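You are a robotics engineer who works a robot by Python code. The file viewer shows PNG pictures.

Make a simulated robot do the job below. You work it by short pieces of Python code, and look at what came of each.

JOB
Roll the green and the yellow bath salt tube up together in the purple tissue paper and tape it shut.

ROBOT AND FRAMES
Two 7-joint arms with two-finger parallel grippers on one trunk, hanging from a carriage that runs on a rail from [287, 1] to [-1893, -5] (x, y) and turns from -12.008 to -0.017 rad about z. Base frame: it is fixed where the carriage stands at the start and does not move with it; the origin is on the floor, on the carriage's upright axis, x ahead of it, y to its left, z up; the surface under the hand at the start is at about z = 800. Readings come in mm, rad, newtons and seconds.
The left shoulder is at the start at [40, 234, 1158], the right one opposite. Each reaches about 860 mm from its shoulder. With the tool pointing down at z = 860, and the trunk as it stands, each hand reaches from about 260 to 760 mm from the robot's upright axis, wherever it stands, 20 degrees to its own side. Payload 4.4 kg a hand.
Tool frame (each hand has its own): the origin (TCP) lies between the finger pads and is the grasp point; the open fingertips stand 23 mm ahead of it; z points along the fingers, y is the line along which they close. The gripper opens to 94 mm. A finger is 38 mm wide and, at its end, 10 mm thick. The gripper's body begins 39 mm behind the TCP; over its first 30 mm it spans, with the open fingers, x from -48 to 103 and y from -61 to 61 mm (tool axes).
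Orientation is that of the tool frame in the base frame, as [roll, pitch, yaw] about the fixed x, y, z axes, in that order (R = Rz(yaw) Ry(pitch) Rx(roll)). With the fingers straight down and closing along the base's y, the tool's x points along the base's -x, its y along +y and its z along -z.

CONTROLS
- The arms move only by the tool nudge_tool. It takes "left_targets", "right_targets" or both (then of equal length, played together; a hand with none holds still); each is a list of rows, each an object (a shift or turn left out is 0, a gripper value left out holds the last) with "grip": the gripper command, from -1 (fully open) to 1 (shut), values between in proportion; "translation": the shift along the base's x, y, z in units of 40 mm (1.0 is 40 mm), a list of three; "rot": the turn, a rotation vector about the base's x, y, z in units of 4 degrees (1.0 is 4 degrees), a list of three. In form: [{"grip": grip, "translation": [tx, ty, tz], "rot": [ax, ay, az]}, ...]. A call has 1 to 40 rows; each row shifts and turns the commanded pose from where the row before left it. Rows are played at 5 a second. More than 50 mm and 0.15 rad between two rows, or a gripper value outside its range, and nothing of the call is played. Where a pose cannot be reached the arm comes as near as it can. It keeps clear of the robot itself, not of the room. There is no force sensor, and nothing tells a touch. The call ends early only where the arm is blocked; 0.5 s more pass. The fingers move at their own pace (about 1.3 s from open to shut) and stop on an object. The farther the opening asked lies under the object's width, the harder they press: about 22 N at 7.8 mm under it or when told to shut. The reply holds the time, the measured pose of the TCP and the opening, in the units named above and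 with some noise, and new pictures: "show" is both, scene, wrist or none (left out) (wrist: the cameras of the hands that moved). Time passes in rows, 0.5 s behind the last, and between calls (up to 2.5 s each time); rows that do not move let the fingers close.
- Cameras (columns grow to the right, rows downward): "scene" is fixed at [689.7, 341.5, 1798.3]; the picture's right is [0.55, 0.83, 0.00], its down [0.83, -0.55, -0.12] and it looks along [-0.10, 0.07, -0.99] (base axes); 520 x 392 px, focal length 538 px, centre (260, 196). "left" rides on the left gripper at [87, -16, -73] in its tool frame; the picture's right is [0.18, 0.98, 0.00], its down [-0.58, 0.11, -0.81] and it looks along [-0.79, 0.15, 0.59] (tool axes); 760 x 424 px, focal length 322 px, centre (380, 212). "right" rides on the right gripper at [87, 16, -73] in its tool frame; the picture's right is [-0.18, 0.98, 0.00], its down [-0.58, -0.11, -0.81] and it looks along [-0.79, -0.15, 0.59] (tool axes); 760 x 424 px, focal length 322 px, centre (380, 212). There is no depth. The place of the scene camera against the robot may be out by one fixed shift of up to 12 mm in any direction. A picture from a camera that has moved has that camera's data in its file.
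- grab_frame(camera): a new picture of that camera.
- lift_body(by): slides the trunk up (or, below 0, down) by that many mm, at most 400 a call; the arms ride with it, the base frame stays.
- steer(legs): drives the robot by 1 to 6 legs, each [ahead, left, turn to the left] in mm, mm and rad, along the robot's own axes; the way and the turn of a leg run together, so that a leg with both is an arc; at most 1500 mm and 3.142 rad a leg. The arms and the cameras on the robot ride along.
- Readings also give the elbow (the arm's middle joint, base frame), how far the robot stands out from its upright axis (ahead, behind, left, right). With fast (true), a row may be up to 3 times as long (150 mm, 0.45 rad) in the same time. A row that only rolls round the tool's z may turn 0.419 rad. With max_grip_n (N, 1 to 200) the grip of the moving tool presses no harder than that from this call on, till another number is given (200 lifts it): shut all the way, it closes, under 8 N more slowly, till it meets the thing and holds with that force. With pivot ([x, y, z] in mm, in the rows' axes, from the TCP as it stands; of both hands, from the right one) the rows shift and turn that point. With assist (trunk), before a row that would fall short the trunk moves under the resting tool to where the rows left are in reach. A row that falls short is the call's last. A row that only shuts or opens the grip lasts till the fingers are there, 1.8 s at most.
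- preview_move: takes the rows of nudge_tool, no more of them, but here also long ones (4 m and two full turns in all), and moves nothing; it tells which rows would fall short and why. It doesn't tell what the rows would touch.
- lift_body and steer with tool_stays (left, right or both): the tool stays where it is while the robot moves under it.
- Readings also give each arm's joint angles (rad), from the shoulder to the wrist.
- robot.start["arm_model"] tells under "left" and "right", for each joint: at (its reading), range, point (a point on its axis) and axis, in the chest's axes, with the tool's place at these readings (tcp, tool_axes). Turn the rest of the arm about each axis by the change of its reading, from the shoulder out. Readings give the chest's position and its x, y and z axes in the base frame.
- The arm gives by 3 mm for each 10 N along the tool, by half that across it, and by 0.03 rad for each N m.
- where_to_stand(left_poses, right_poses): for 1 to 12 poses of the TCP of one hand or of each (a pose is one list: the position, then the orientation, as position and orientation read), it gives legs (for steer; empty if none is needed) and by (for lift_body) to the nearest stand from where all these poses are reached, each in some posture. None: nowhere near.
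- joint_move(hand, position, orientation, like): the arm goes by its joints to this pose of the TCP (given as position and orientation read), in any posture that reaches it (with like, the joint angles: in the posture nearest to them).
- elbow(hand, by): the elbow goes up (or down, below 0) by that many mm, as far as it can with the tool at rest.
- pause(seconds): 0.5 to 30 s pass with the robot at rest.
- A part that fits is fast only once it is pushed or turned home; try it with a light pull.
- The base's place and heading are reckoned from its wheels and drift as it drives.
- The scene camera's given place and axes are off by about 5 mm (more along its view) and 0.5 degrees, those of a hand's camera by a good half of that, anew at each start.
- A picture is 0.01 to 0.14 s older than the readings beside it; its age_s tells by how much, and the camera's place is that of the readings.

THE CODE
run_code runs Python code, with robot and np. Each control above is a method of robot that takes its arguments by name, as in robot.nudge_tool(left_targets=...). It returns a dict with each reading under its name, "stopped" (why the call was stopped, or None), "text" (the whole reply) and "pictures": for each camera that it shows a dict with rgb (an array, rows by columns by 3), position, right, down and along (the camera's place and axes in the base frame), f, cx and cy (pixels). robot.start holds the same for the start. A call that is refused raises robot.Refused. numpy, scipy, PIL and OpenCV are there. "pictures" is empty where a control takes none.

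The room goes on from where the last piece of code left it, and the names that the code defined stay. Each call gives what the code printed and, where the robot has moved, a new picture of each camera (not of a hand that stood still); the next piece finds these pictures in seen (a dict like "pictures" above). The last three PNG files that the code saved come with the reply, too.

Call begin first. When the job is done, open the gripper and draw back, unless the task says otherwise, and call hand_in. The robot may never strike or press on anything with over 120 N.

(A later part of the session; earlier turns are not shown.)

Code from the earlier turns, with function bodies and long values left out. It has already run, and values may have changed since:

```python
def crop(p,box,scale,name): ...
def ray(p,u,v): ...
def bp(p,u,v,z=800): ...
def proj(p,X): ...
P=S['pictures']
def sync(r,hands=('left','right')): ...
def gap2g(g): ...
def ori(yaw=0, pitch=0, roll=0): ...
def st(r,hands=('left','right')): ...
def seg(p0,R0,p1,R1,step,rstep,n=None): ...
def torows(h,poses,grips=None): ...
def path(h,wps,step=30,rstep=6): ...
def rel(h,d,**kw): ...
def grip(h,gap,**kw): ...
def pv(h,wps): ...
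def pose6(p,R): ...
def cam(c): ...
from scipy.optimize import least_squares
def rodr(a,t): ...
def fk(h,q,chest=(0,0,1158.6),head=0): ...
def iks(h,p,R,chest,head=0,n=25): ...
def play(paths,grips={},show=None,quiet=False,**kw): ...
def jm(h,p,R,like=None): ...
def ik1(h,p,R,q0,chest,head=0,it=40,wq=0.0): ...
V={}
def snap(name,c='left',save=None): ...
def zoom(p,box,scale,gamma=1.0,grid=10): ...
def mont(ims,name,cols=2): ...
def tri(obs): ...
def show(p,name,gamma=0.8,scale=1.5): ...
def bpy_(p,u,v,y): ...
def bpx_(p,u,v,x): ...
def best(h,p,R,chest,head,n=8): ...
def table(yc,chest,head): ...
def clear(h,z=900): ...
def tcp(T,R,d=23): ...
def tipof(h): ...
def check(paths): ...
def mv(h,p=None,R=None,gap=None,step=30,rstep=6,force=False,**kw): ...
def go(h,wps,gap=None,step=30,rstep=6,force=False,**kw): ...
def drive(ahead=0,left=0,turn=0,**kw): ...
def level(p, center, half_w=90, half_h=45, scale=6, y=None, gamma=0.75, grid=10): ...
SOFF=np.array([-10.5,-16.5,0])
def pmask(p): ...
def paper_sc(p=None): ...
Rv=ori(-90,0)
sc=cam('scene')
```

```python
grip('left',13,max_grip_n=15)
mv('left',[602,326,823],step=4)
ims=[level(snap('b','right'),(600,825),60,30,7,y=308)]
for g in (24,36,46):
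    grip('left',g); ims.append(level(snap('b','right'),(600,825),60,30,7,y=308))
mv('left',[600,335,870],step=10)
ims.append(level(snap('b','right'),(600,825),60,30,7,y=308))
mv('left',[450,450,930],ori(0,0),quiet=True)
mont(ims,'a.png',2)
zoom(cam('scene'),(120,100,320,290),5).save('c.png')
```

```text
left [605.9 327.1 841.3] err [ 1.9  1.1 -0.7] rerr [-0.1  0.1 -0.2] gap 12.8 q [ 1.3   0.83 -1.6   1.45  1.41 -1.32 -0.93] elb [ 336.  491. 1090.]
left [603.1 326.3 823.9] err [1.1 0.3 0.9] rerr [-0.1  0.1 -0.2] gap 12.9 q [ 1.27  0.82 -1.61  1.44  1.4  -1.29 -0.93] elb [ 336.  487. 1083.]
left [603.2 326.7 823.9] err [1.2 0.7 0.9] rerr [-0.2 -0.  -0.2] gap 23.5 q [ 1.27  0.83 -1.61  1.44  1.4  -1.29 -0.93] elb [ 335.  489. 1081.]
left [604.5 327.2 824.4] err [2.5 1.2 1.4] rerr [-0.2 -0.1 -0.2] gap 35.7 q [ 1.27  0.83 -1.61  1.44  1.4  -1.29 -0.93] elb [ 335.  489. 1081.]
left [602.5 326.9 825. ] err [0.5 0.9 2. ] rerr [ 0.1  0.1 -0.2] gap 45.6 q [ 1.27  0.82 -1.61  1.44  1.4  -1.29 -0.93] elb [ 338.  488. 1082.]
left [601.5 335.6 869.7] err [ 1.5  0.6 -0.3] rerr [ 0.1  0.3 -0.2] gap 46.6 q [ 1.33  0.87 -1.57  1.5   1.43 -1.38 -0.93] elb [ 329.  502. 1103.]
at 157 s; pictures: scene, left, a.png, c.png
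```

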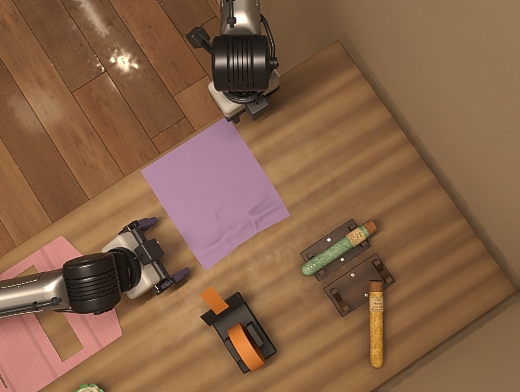

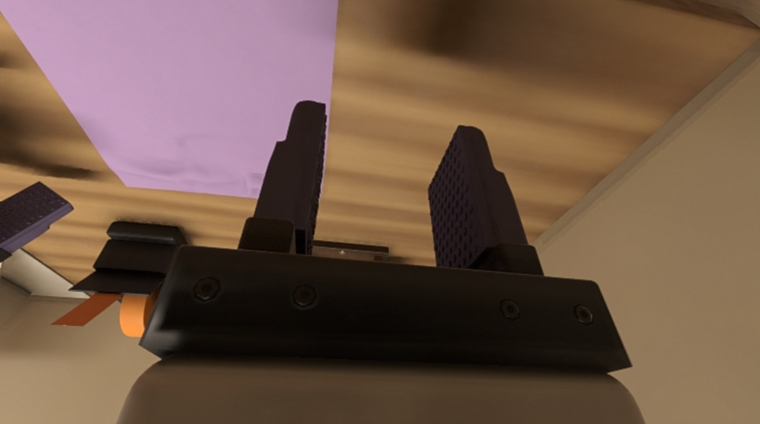

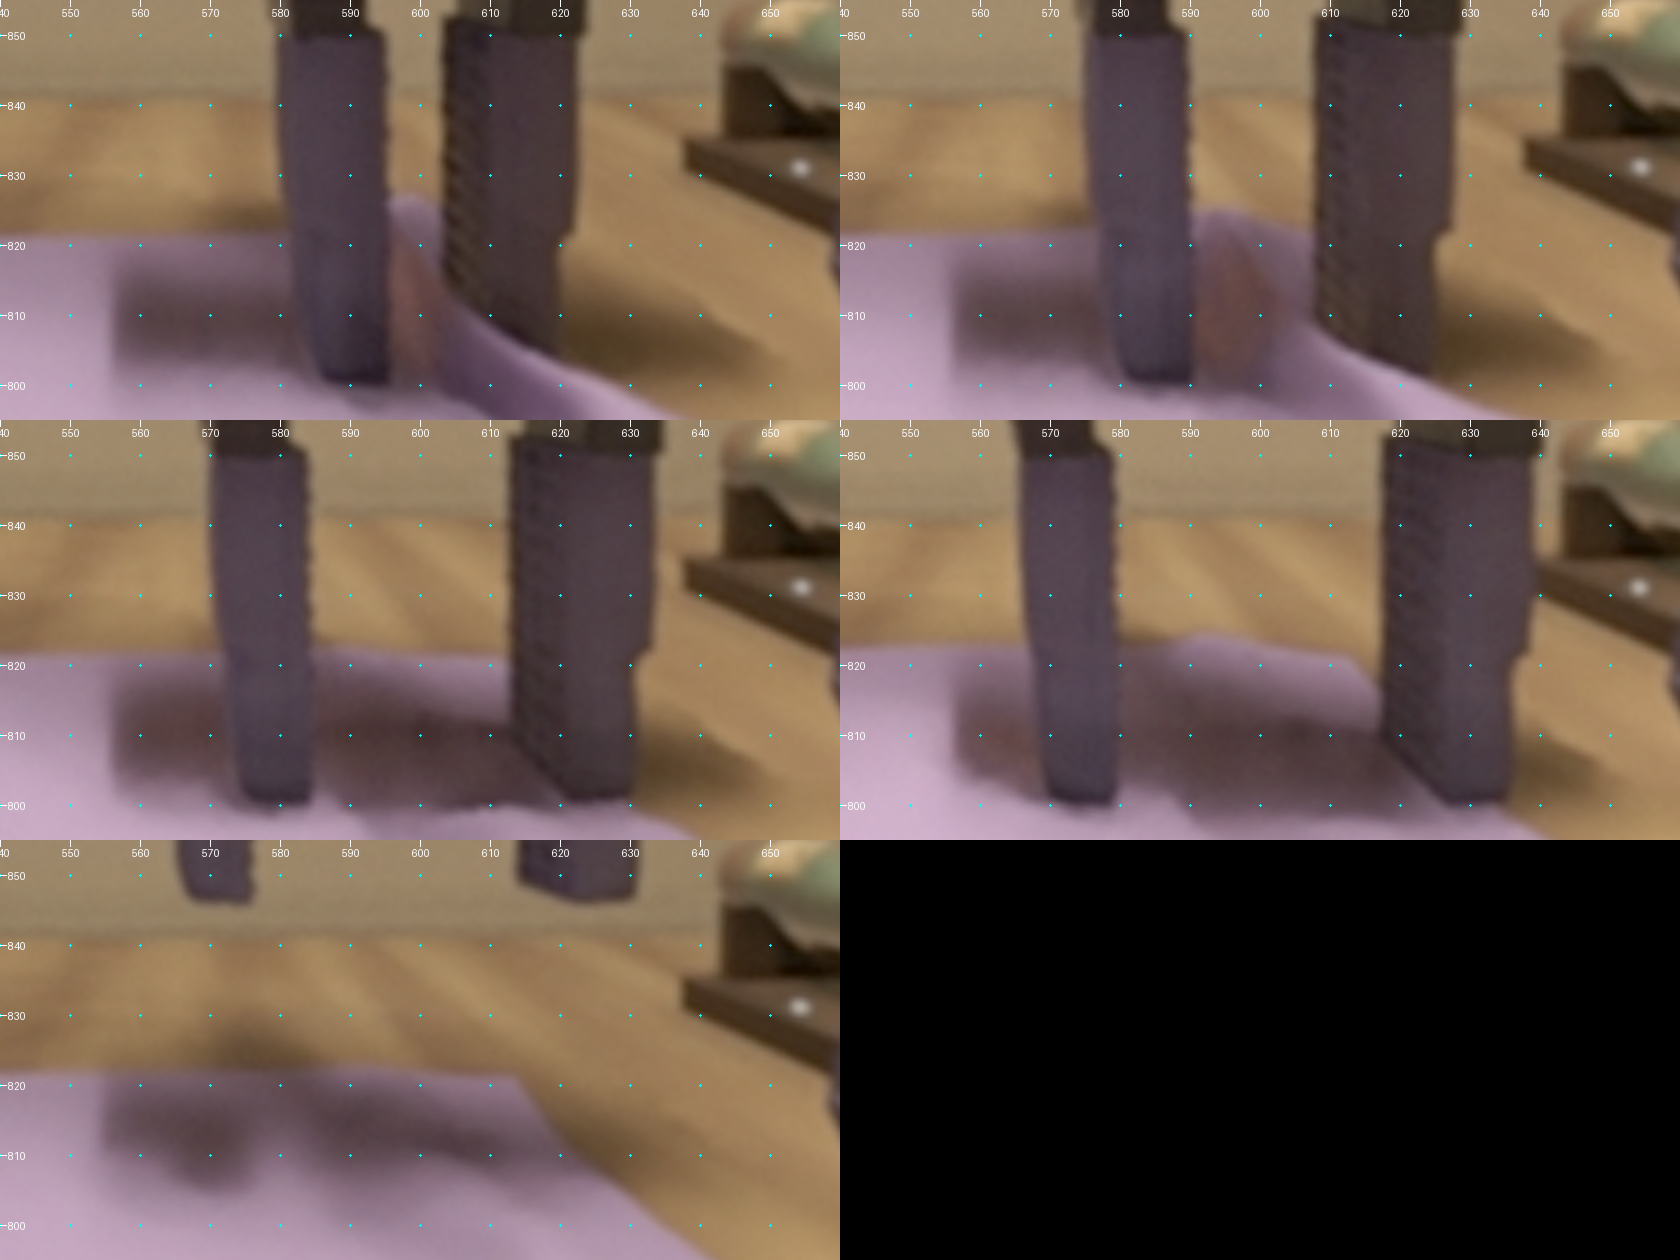

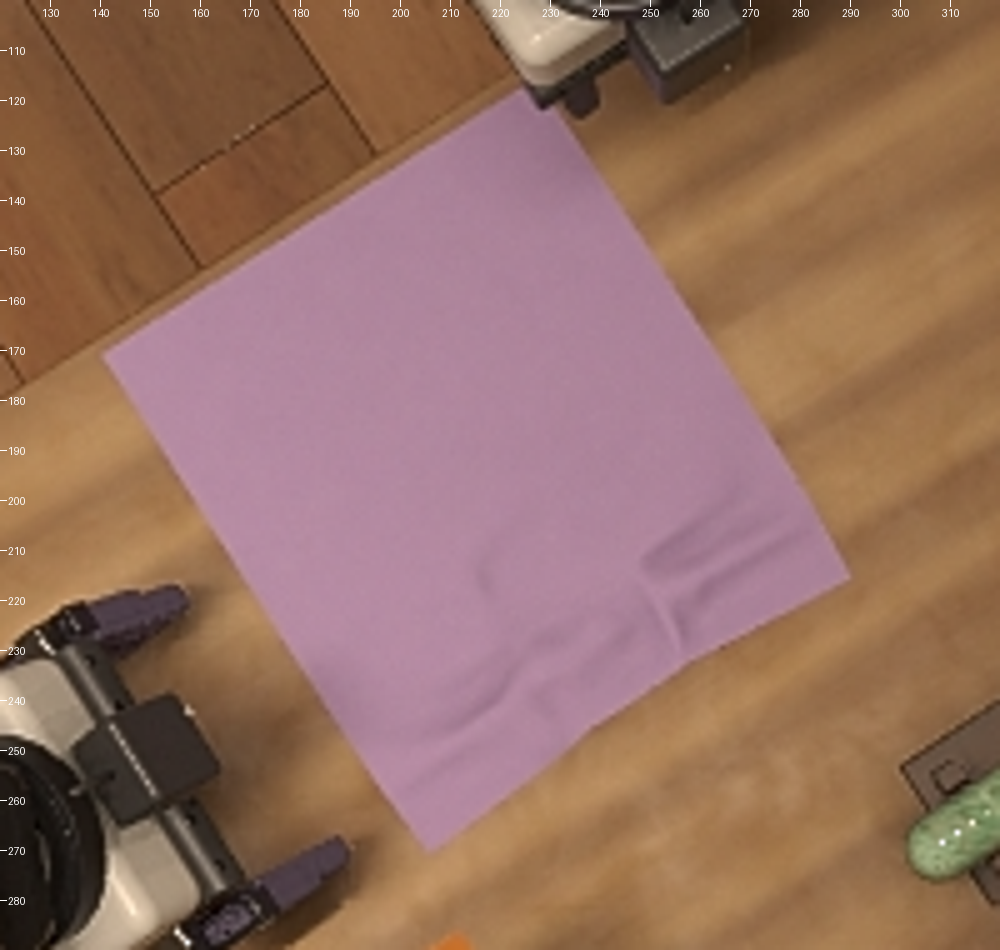

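```python
mv('right',[520,100,950],ori(90,0,25),quiet=True)
mv('right',[400,-120,1020],ori(70,0,20))
mv('left',[480,400,960],ori(0,0),gap=94,quiet=True)
r=drive(230)
mv('left',[690,455,900],ori(0,10)); snap('g1'); show(V['g1'],'a.png')
mv('left',[800,440,900],ori(0,10)); snap('g2'); show(V['g2'],'b.png')
mv('left',[760,420,915],ori(-90,0,-12)); snap('g3'); show(V['g3'],'c.png')
```

```text
right [ 402.3 -117.6 1019.5] err [ 2.3  2.4 -0.5] rerr [ 0.  -0.4  0.1] gap 94.0 q [ 1.43  0.84 -1.36  2.34  1.6  -1.37  0.27] elb [ 342. -489. 1126.]
[255.8, -0.4, 0.01] None [505.0, 94.0, 655.0, 565.0]
left [706.4 405.1 960. ] err [0. 0. 0.] rerr [0. 0. 0.] gap 94.0 q [ 1.38  1.27 -1.44  1.96  1.5  -1.54  0.68] elb [ 433.  586. 1134.]
right [ 628.9 -115.6 1018.5] err [0. 0. 0.] rerr [0. 0. 0.] gap 94.0 q [ 1.43  0.84 -1.36  2.34  1.6  -1.37  0.27] elb [ 572. -490. 1123.]
left [689.9 454.  898. ] err [-0.1 -1.  -2. ] rerr [-0.2 -0.1  0.3] gap 94.0 q [ 1.28  1.29 -1.49  1.81  1.53 -1.54  0.52] elb [ 423.  587. 1123.]
left [801.  437.9 900.5] err [ 1.  -2.1  0.5] rerr [-0.2 -0.1  0.3] gap 94.0 q [ 1.34  1.   -1.48  1.4   1.53 -1.6   0.4 ] elb [ 520.  536. 1106.]
left [761.8 418.7 914.2] err [ 1.8 -1.3 -0.8] rerr [-0.1 -0.1 -0.1] gap 94.0 q [ 1.24  1.18 -1.37  1.66  1.63 -1.38 -1.13] elb [ 460.  575. 1109.]
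at 169 s; pictures: scene, right, left, a.png, b.png, c.png
```

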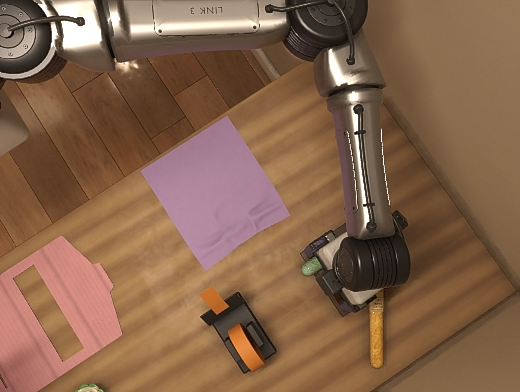

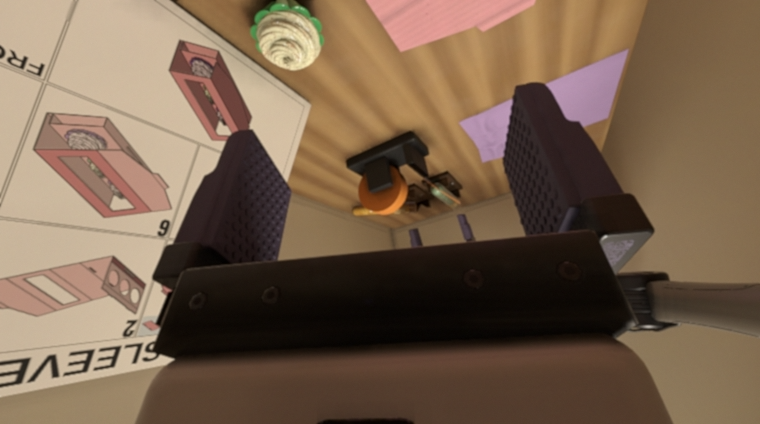

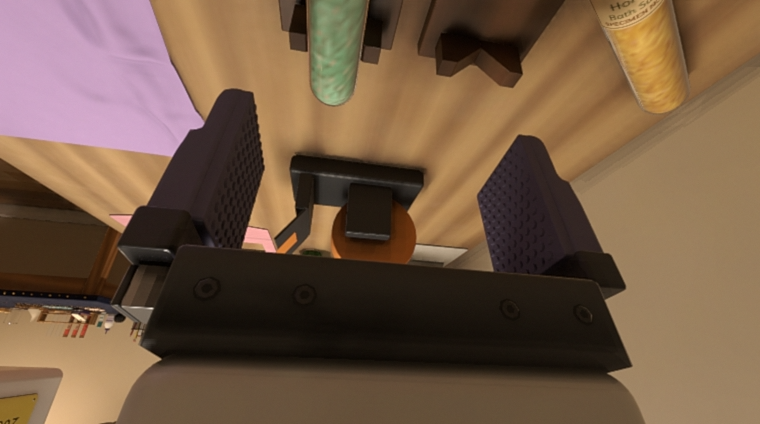

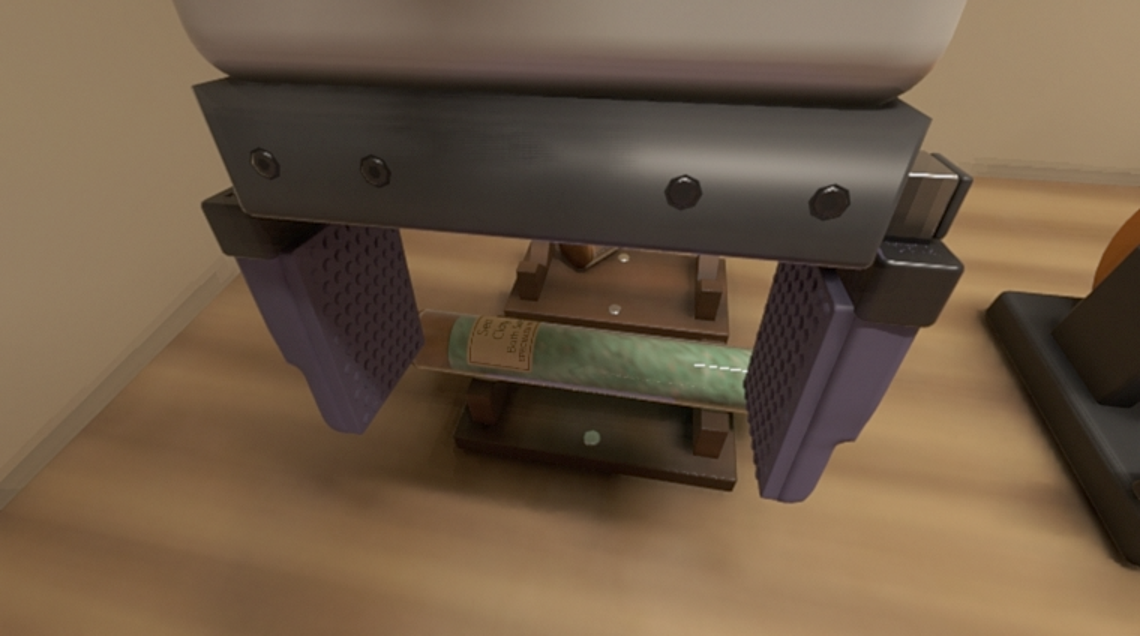

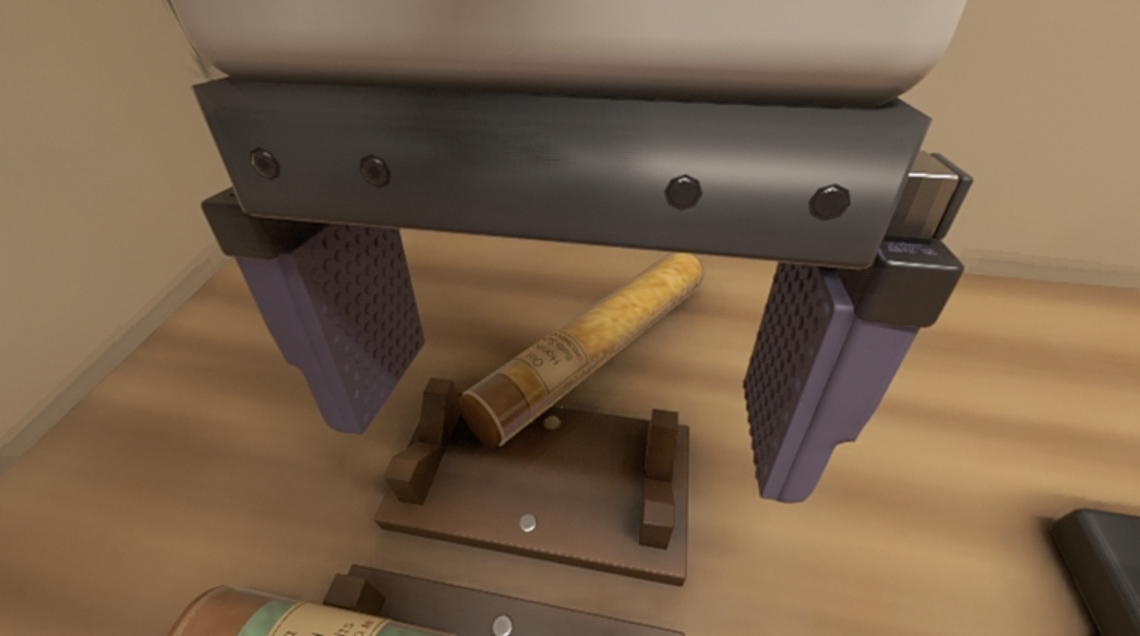

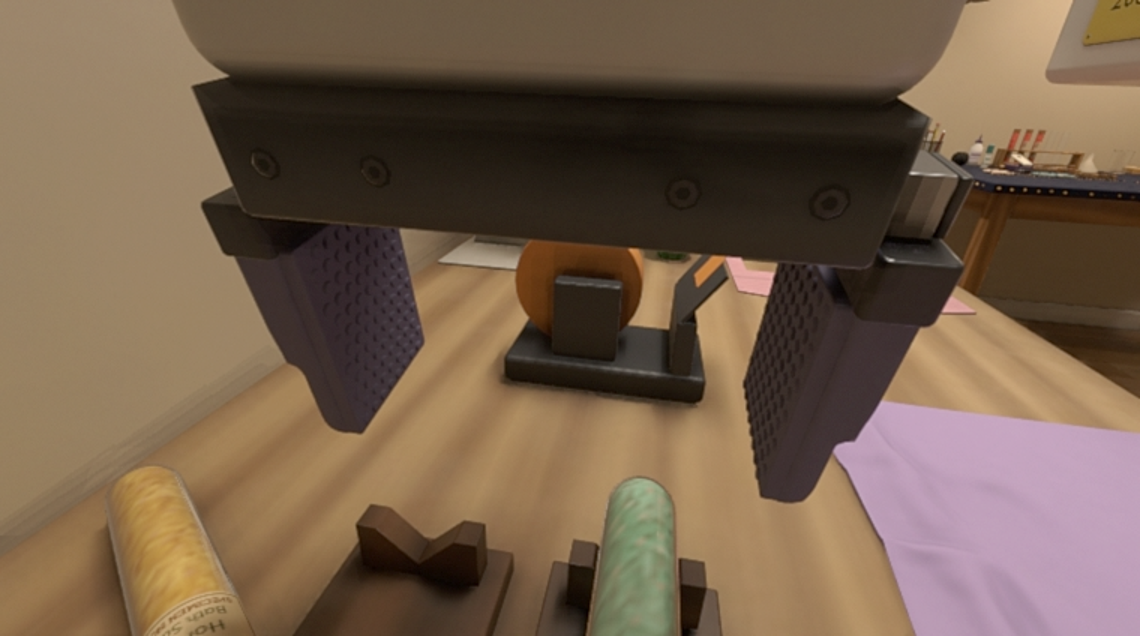

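```python
def un(X,Y,s=1.5): return 760-X/s,424-Y/s
def fitcyl(obs,a0,b0,ends=[]):
    rs=[ray(p,*uv) for p,uv in obs]
    a0=np.array(a0,float);b0=np.array(b0,float)
    def f(x):
        a=x[:3];b=x[3:6];d=(b-a)/np.linalg.norm(b-a); out=[]
        for o,e in rs:
            n=np.cross(d,e);n/=np.linalg.norm(n); out.append(abs((o-a)@n)-x[6])
        out+=list(0.01*(a-a0))+list(0.01*(b-b0))
        for p,uv,kind in ends:
            o,e=ray(p,*uv)
            if kind=='tip': out.append(np.linalg.norm(np.cross(a-o,e))-x[6])
            else: out+=list(np.cross(b-o,e))
        return out
    s=least_squares(f,np.r_[a0,b0,11.5]); return s.x[:3],s.x[3:6],s.x[6],np.round(s.fun,1)
G=fitcyl([(V['g1'],un(*q)) for q in [(540,321),(750,349),(470,378),(745,413)]]+[(V['g3'],un(*q)) for q in [(606,500),(590,634),(673,500),(681,634)]],[737,388,835],[733,531,835],[(V['g3'],un(640,476),'tip')])
print(G)
Y=fitcyl([(V['g2'],un(*q)) for q in [(500,367),(665,257),(505,444),(700,286)]]+[(V['g3'],un(*q)) for q in [(107,510),(131,630),(186,490),(251,630)]],[940,400,812],[820,480,825],[(V['g3'],un(140,465),'tip'),(V['g2'],un(481,418),'face')])
print(Y, np.linalg.norm(Y[0]-Y[1])+Y[2])
sc=P['scene']
print(bp(sc,377,280.5,Y[1][2])+SOFF,bp(sc,377,368.5,Y[0][2])+SOFF,bp(sc,302.5,272,835)+SOFF,bp(sc,374.5,225.5,835)+SOFF)
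```

```text
(array([738.27771864, 387.01582948, 831.04777778]), array([734.48109335, 531.02726904, 835.3907123 ]), np.float64(12.628515921146194), array([ 0.8, -0.2,  0.7, -0.2, -0.4, -0.1, -0.2, -0.4,  0. , -0. , -0. ,
        0. ,  0. ,  0. ,  0. ]))
(array([938.02081854, 401.0456305 , 811.78764055]), array([820.86940958, 478.00109904, 824.31646164]), np.float64(12.257827511807283), array([ 0.5, -0.2,  1. , -0.3, -0.5, -0. , -0.3, -0.2, -0. ,  0. , -0. ,
        0. , -0. , -0. , -0. ,  0.3, -0.3,  0.1])) 152.9829784849565
[825.13026953 479.2719187  824.31646164] [953.65371849 392.48788076 811.78764055] [738.36796129 376.13724413 835.        ] [741.33932548 529.72591242 835.        ]
at 169 s; pictures: none, as the robot has not moved
```

```python
mv('left',[640,400,930],ori(0,0),quiet=True)
r=drive(-110)
mv('left',[520,325,900],ori(0,0),quiet=True)
mv('left',[470,325,870],ori(0,8)); p=snap('pp'); show(p,'a.png')
mv('left',[440,325,900],ori(-90,0)); p=snap('pp2'); show(p,'b.png')
```

```text
[152.2, -0.7, 0.009] None [438.0, 94.0, 671.0, 565.0]
left [529.4 400.6 929.3] err [0. 0. 0.] rerr [0. 0. 0.] gap 94.0 q [ 1.2   1.4  -1.37  2.16  1.42 -1.46  0.75] elb [ 273.  602. 1130.]
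right [ 518.9 -114.6 1018. ] err [0. 0. 0.] rerr [0. 0. 0.] gap 94.0 q [ 1.42  0.84 -1.36  2.34  1.59 -1.36  0.27] elb [ 469. -489. 1127.]
left [473.4 326.8 870.9] err [3.4 1.8 0.9] rerr [ 0.2 -0.2  0.1] gap 94.0 q [ 1.06  1.27 -1.44  2.3   1.34 -1.48  1.02] elb [ 309.  586. 1092.]
left [441.8 325.1 900.6] err [1.8 0.1 0.6] rerr [-0.1 -0.2 -0.1] gap 94.0 q [ 1.13  1.4  -1.48  2.49  1.24 -1.42 -0.47] elb [ 269.  600. 1123.]
at 180 s; pictures: scene, right, left, a.png, b.png
```

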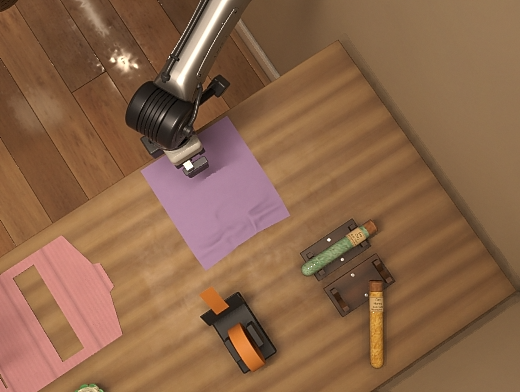

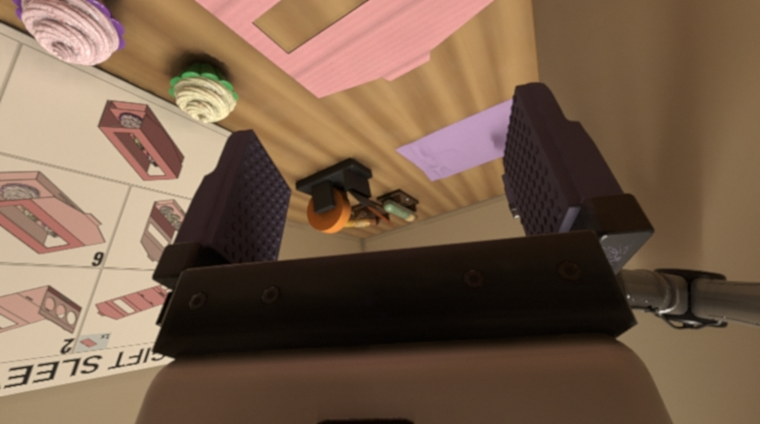

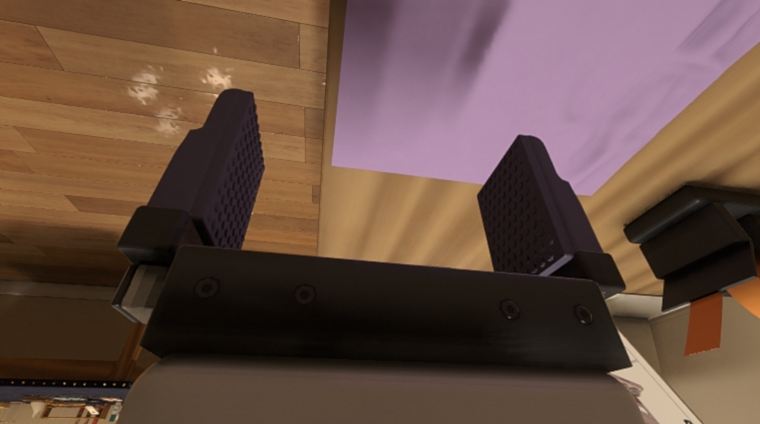

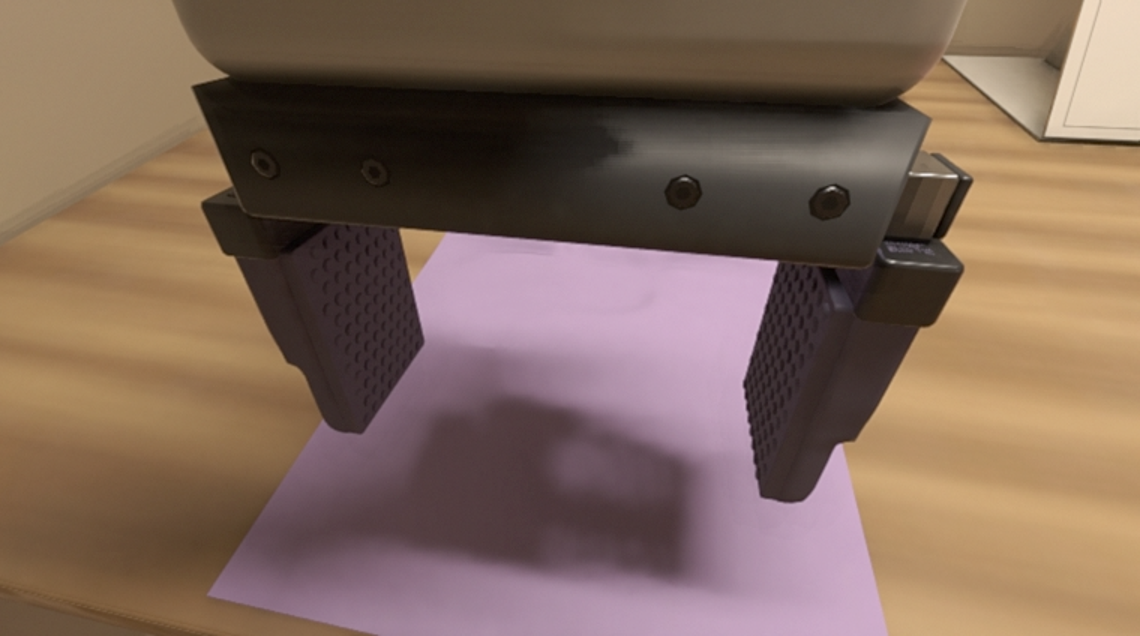

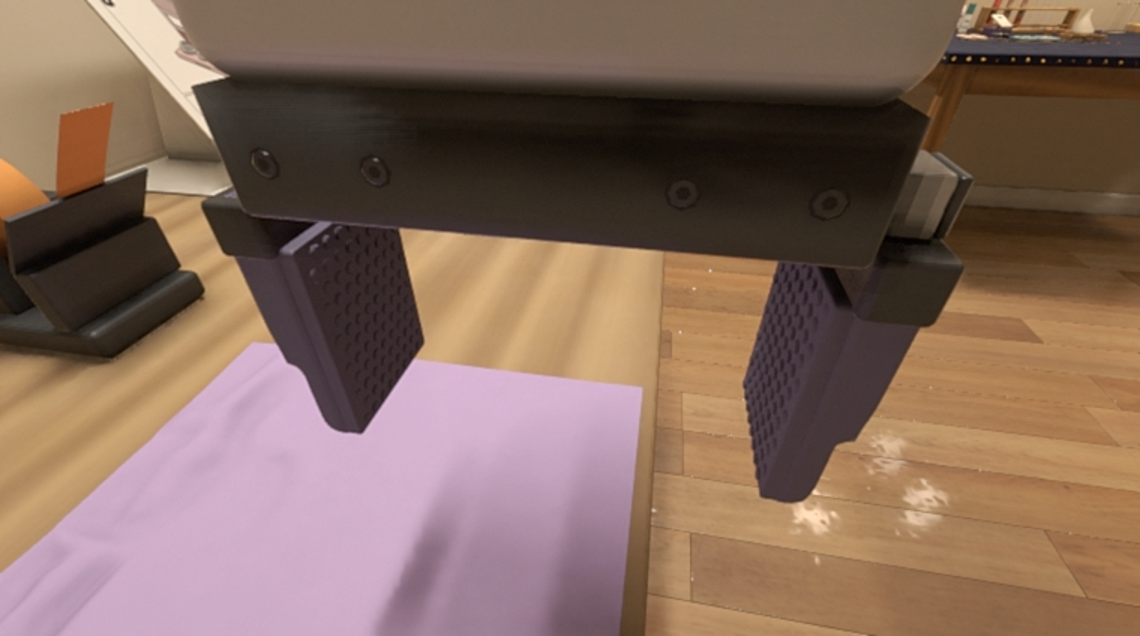

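```python
p=V['pp2']
for uv in [(332,165),(346,0),(320,190),(329,0),(592,195)]: print(uv,bp(p,*uv,801).round(1))
print(bp(V['pp'],*un(208,595),801).round(1))
mv('left',[510,324,880],ori(0,0),quiet=True)
mv('left',[510,324,831],step=15,quiet=True)
mv('left',[510,324,823.0],step=3)
mv('left',[480,324,823.0],step=5)
clear('left',900)
mv('left',[700,452,930],Rv,gap=50,quiet=True)
paper_sc()
mv('left',[737,452,890],Rv,step=15)
show(snap('g4'),'a.png')
```

```text
(332, 165) [422.6 233.4 801. ]
(346, 0) [422.1 346.  801. ]
(320, 190) [414.7 202.3 801. ]
(329, 0) [414.2 344.5 801. ]
(592, 195) [641.2 236.5 801. ]
[420.9 425.9 801. ]
left [512.  324.4 823.7] err [2.  0.4 0.7] rerr [ 0.   0.1 -0.1] gap 94.0 q [ 1.02  1.21 -1.5   2.19  1.15 -1.33  1.01] elb [ 322.  575. 1078.]
left [481.4 325.6 825.7] err [1.4 1.6 2.7] rerr [ 0.   0.1 -0.1] gap 94.0 q [ 0.99  1.26 -1.51  2.28  1.11 -1.32  1.06] elb [ 303.  585. 1082.]
paper [521.7 325.5] [189.8 219.6] 88.2 [[409.0, 234.0], [628.0, 227.0], [634.0, 417.0], [415.0, 424.0]]
left [738.2 452.3 891.6] err [1.2 0.3 1.6] rerr [-0.1  0.1 -0.1] gap 49.8 q [ 1.27  0.94 -1.38  1.26  1.42 -1.46 -1.26] elb [ 421.  520. 1092.]
at 193 s; pictures: scene, left, a.png
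```

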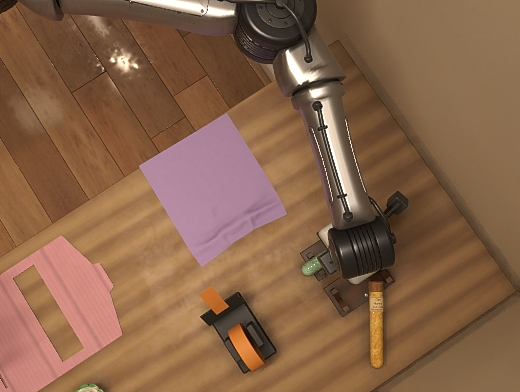

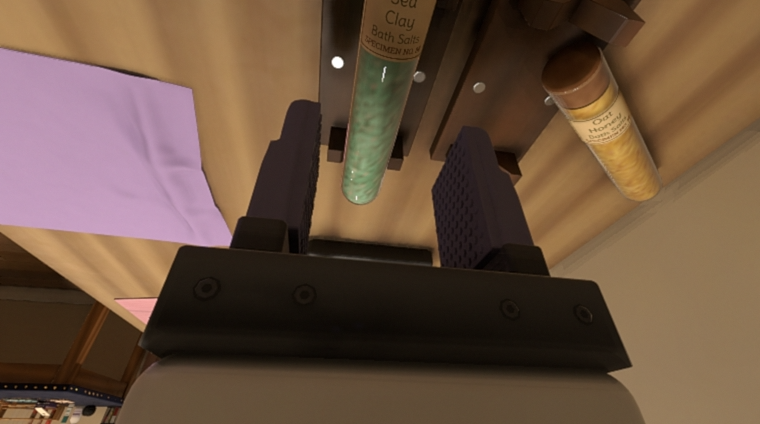

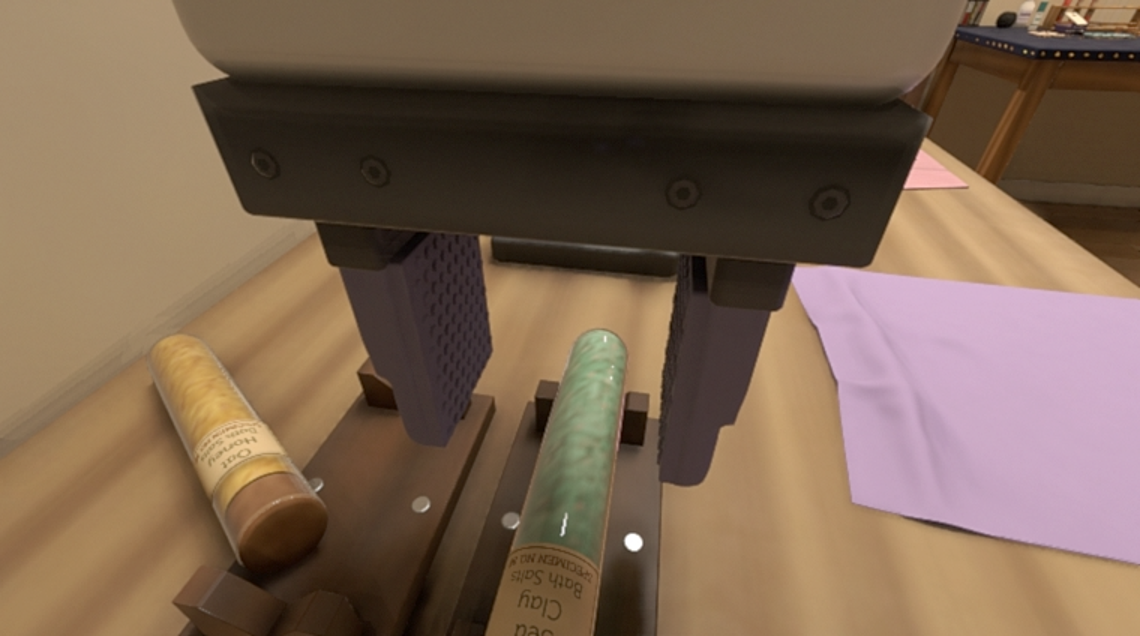

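```python
mv('left',[640,400,920],ori(-45,0),gap=94,quiet=True)
mv('left',[520,326,880],ori(-1.5,0),quiet=True)
mv('left',[520,326,831],step=15)
for z in (826,824,822,821):
    mv('left',[520,326,z],step=3)
s0=cam('scene')
mv('left',[508,326,821],ori(-0.7,0),step=3)
s1=cam('scene')
mont([zoom(s0,(120,100,320,290),3.5),zoom(s1,(120,100,320,290),3.5)],'a.png')
```

```text
left [522.4 325.5 832.5] err [ 2.4 -0.5  1.5] rerr [ 0.  -0.  -0.3] gap 94.2 q [ 1.03  1.2  -1.47  2.17  1.18 -1.35  0.96] elb [ 326.  573. 1075.]
left [522.6 324.8 827. ] err [ 2.6 -1.2  1. ] rerr [ 0.  -0.1 -0.3] gap 94.2 q [ 1.02  1.2  -1.47  2.16  1.17 -1.35  0.96] elb [ 330.  574. 1071.]
left [522.7 326.2 825.8] err [2.7 0.2 1.8] rerr [ 0.  -0.1 -0.3] gap 94.2 q [ 1.01  1.2  -1.47  2.16  1.16 -1.34  0.96] elb [ 327.  573. 1075.]
left [523.2 326.1 825.1] err [3.2 0.1 3.1] rerr [ 0.  -0.1 -0.3] gap 94.2 q [ 1.01  1.2  -1.47  2.16  1.16 -1.34  0.96] elb [ 329.  572. 1075.]
left [523.1 326.2 825. ] err [3.1 0.2 4. ] rerr [-0.   0.  -0.3] gap 94.2 q [ 1.01  1.2  -1.47  2.16  1.16 -1.34  0.96] elb [ 329.  572. 1075.]
left [511.6 324.4 824.6] err [ 3.6 -1.6  3.6] rerr [ 0.1 -0.1 -0. ] gap 94.2 q [ 1.    1.21 -1.47  2.19  1.14 -1.34  1.  ] elb [ 319.  577. 1074.]
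at 202 s; pictures: scene, left, a.png
```

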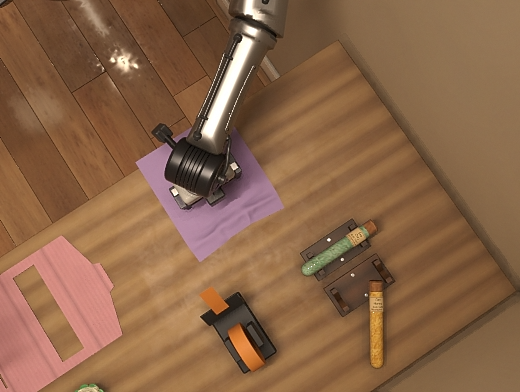

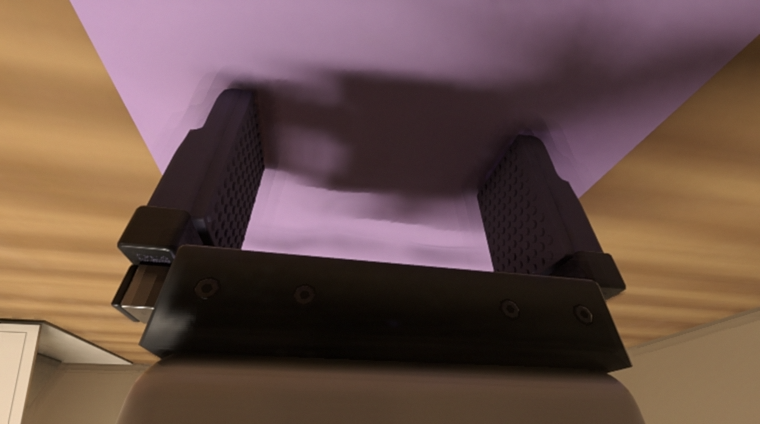

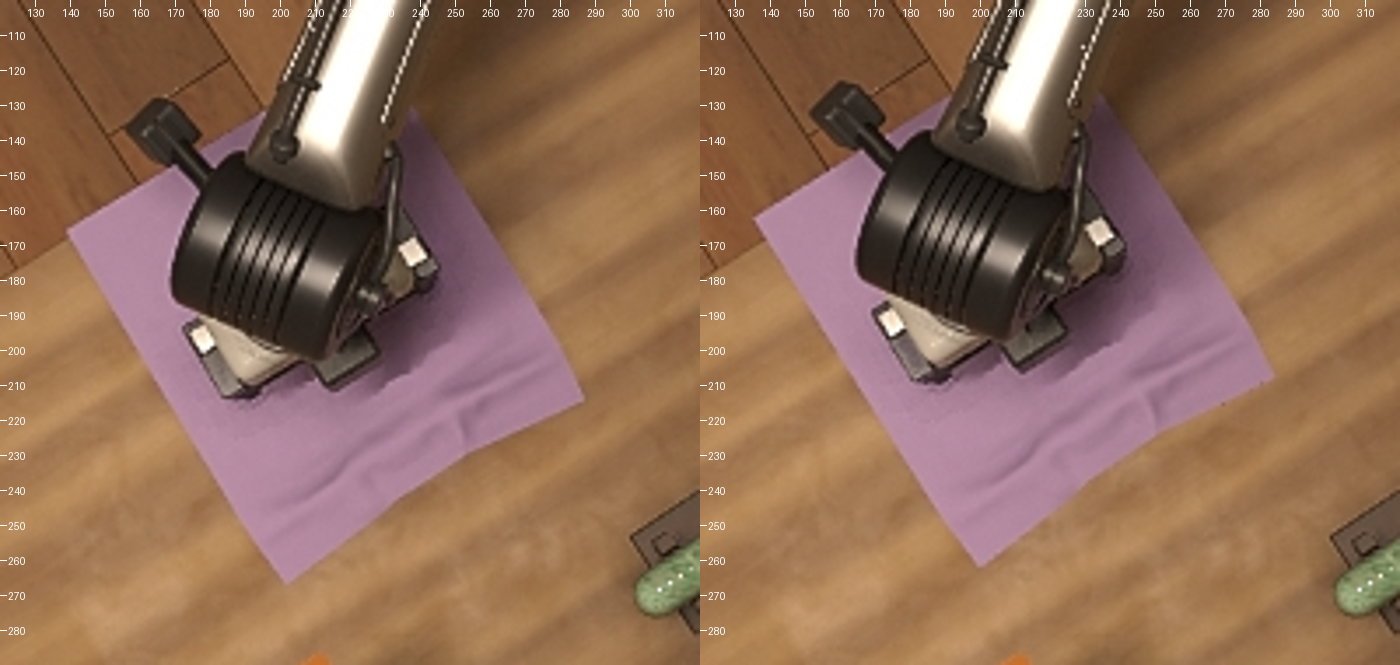

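```python
mv('left',[496,326,821.5],ori(0.2,0),step=3)
clear('left',900)
mv('left',[700,452,930],Rv,gap=50,quiet=True)
paper_sc()
mv('left',[737,452,890],Rv,step=15)
p=snap('g4')
G=fitcyl([(p,un(*q)) for q in [(569,360),(488,634),(627,360),(597,634)]]+[(V['g1'],un(*q)) for q in [(540,321),(750,349),(470,378),(745,413)]],[737,388,835],[733,531,835],[(p,un(600,328),'tip')]); print(G)
show(p,'a.png')
```

```text
left [499.5 325.7 824. ] err [ 3.5 -0.3  2.5] rerr [-0.  -0.2  0. ] gap 94.2 q [ 0.98  1.24 -1.48  2.23  1.13 -1.33  1.03] elb [ 313.  581. 1078.]
paper [497.7 326.2] [218.9 189.9] 0.3 [[388.0, 421.0], [389.0, 231.0], [608.0, 232.0], [607.0, 422.0]]
left [739.6 453.4 890.9] err [2.6 1.4 0.9] rerr [ 0.2 -0.1 -0.1] gap 50.1 q [ 1.27  0.94 -1.38  1.26  1.42 -1.47 -1.27] elb [ 421.  522. 1091.]
(array([739.0044529 , 388.03639996, 829.97485812]), array([737.89091164, 531.07244558, 831.30445482]), np.float64(12.745776236372627), array([-1.2,  0.4, -0.8,  0.1,  0.9, -0.2,  1. , -0.3,  0. ,  0. , -0.1,
        0. ,  0. , -0. ,  0. ]))
at 210 s; pictures: scene, left, a.png
```

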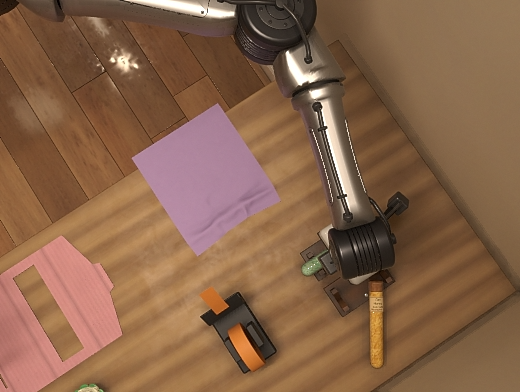

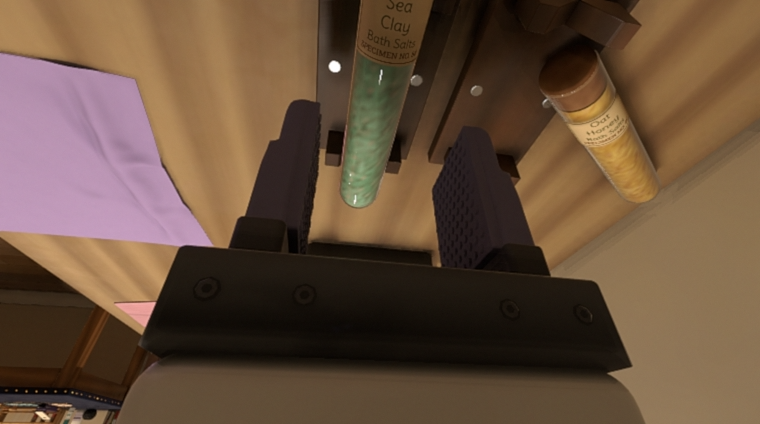

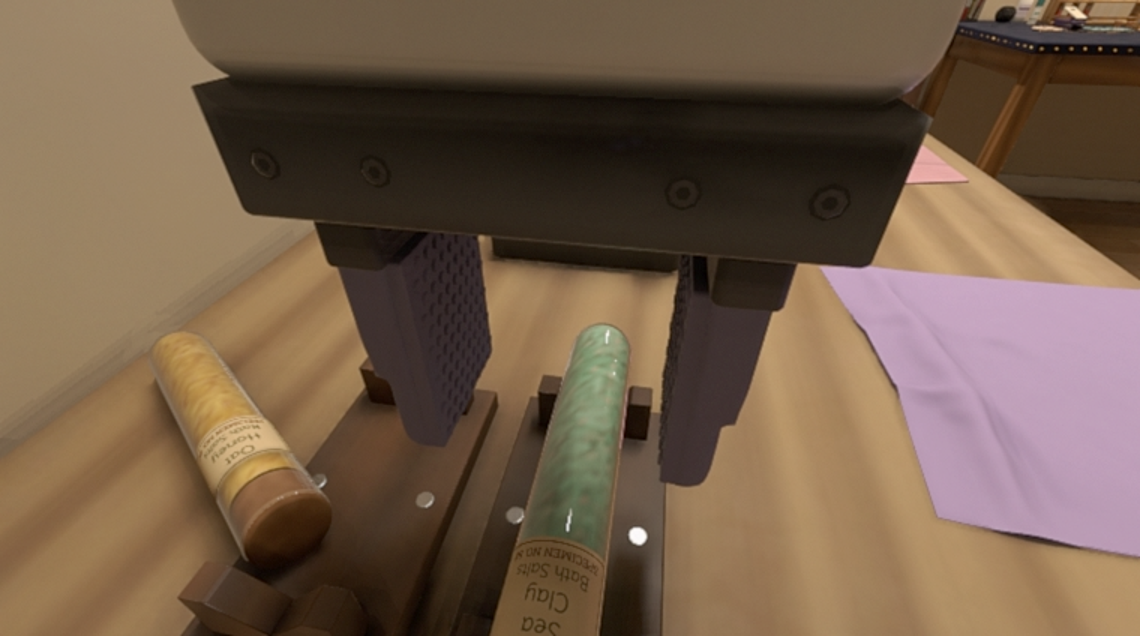

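```python
mv('left',[736.5,452,847],step=8)
grip('left',0,max_grip_n=15)
show(snap('g5'),'a.png')
mv('left',[736.5,452,910],step=8)
```

```text
left [740.3 450.8 849.3] err [ 3.8 -1.2  2.3] rerr [ 0.2 -0.1 -0.1] gap 50.1 q [ 1.21  0.91 -1.39  1.22  1.4  -1.4  -1.28] elb [ 424.  515. 1074.]
left [737.3 451.7 848.7] err [ 0.8 -0.3  1.7] rerr [0.1 0.3 0.2] gap 24.7 q [ 1.21  0.91 -1.39  1.22  1.4  -1.4  -1.28] elb [ 423.  517. 1073.]
left [740.  452.9 912.4] err [3.5 0.9 2.4] rerr [-0.1 -0.1 -0.2] gap 24.7 q [ 1.29  0.95 -1.36  1.28  1.42 -1.5  -1.26] elb [ 422.  523. 1102.]
at 215 s; pictures: scene, left, a.png
```

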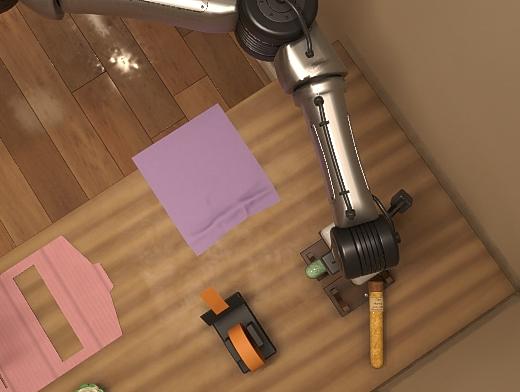

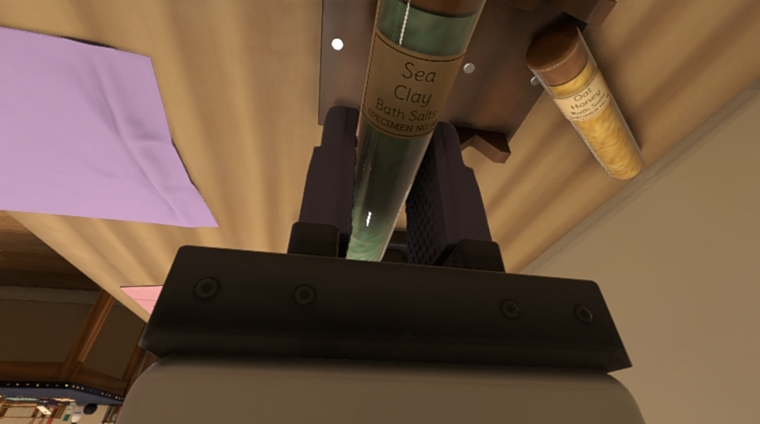

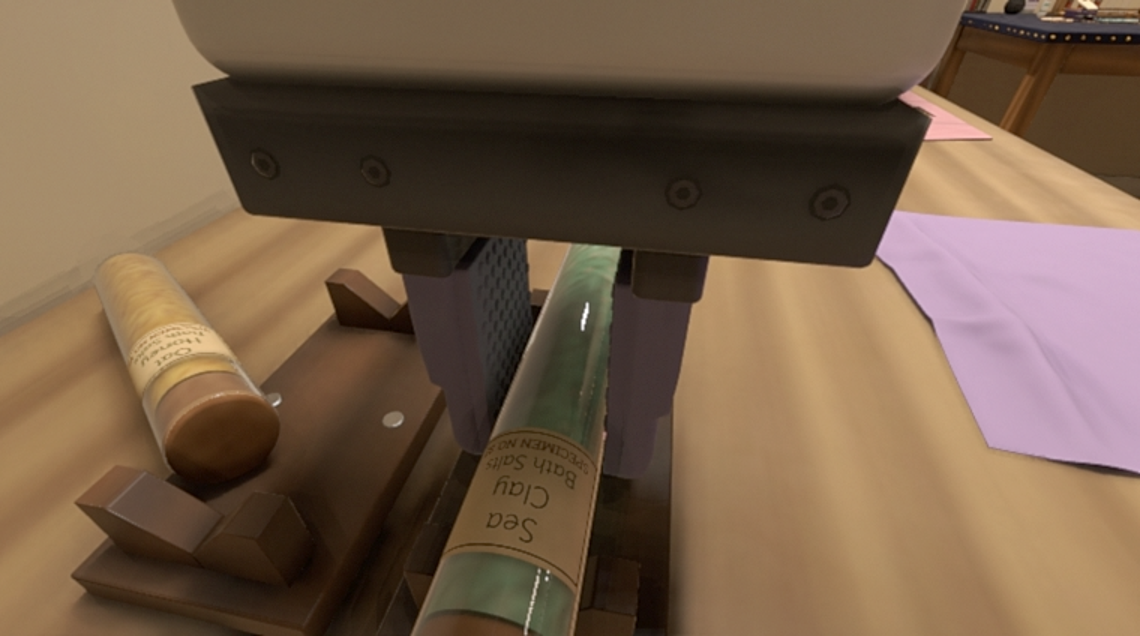

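```python
def touch(h,p,zs,thr=1.6,base=None):
    e0=None
    for z in zs:
        r=mv(h,[p[0],p[1],z],step=3,quiet=True,force=True)
        zz=r[h+'_position'][2]; e=zz-z
        if e0 is None: e0=e if base is None else base
        print(z,np.round(r[h+'_position'],1),round(e,1))
        if e-e0>thr: break
    return r
go('left',[([600,440,910],None),([488,326,880],None)],step=20)
mv('left',[488,326,838],step=8)
r=touch('left',[488,326],np.arange(834,824,-1.0),thr=1.5)
show(snap('g6'),'a.png')
```

```text
left [492.1 324.8 881. ] err [ 4.1 -1.2  1. ] rerr [-0.1 -0.1 -0. ] gap 24.7 q [ 1.07  1.29 -1.43  2.33  1.23 -1.42 -0.53] elb [ 302.  588. 1102.]
left [491.4 326.  839.6] err [3.4 0.  1.6] rerr [-0.1 -0.1 -0. ] gap 24.7 q [ 0.99  1.26 -1.47  2.27  1.14 -1.34 -0.53] elb [ 308.  580. 1083.]
834.0 [491.9 326.2 837.2] 3.2
833.0 [490.7 325.8 834.5] 1.5
832.0 [491.5 326.6 836.7] 4.7
831.0 [492.3 326.9 832.9] 1.9
830.0 [490.2 325.8 832.9] 2.9
829.0 [492.3 326.6 831.8] 2.8
828.0 [491.8 326.3 830.1] 2.1
827.0 [492.2 326.1 828.5] 1.5
826.0 [492.2 326.3 828. ] 2.0
825.0 [492.5 325.6 828.5] 3.5
at 225 s; pictures: scene, left, a.png
```

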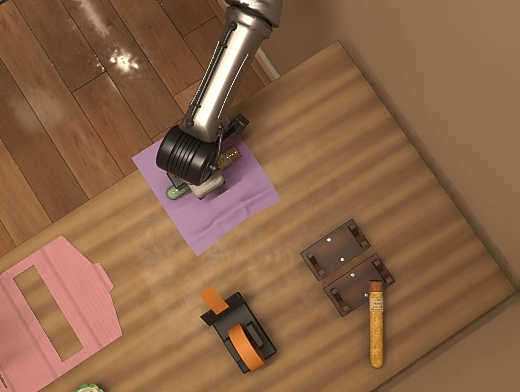

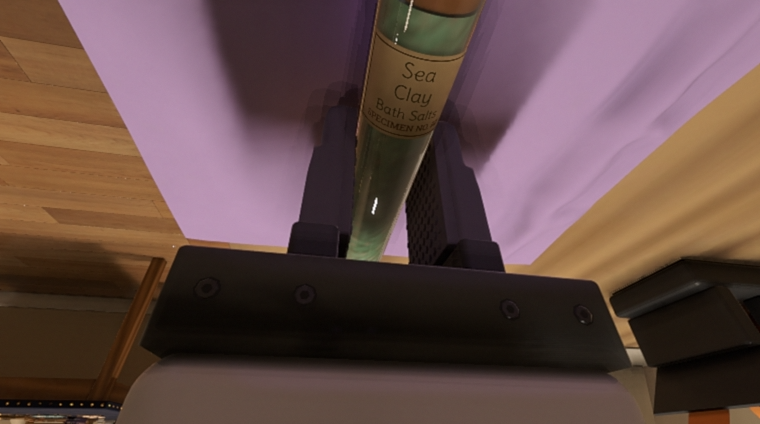

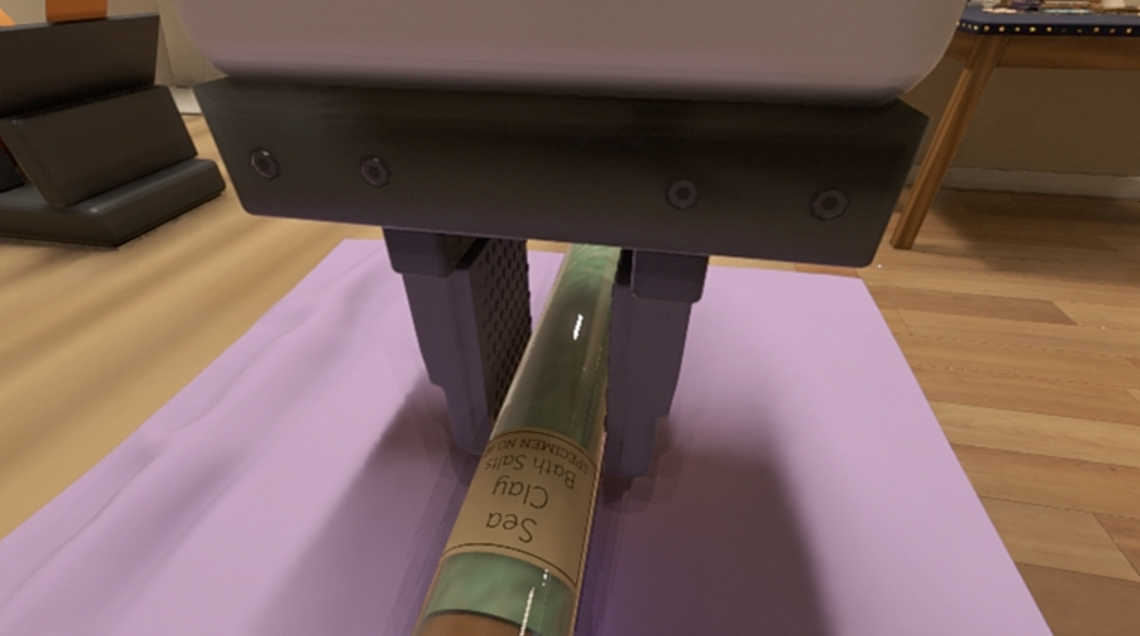

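```python
r=touch('left',[488,326],[824,825],thr=9)
grip('left',36)
a=cam('left'); robot.pause(seconds=3); b=cam('left')
mont([zoom(a,(250,0,510,260),2.5),zoom(b,(250,0,510,260),2.5)],'a.png')
```

```text
824 [492.6 325.4 828.3] 4.3
825 [492.3 325.7 828.5] 3.5
left [492.1 326.1 827. ] err [4.1 0.1 2. ] rerr [ 0.2 -0.4  0. ] gap 36.4 q [ 0.97  1.25 -1.48  2.25  1.11 -1.33 -0.53] elb [ 309.  582. 1080.]
at 230 s; pictures: scene, left, a.png
```

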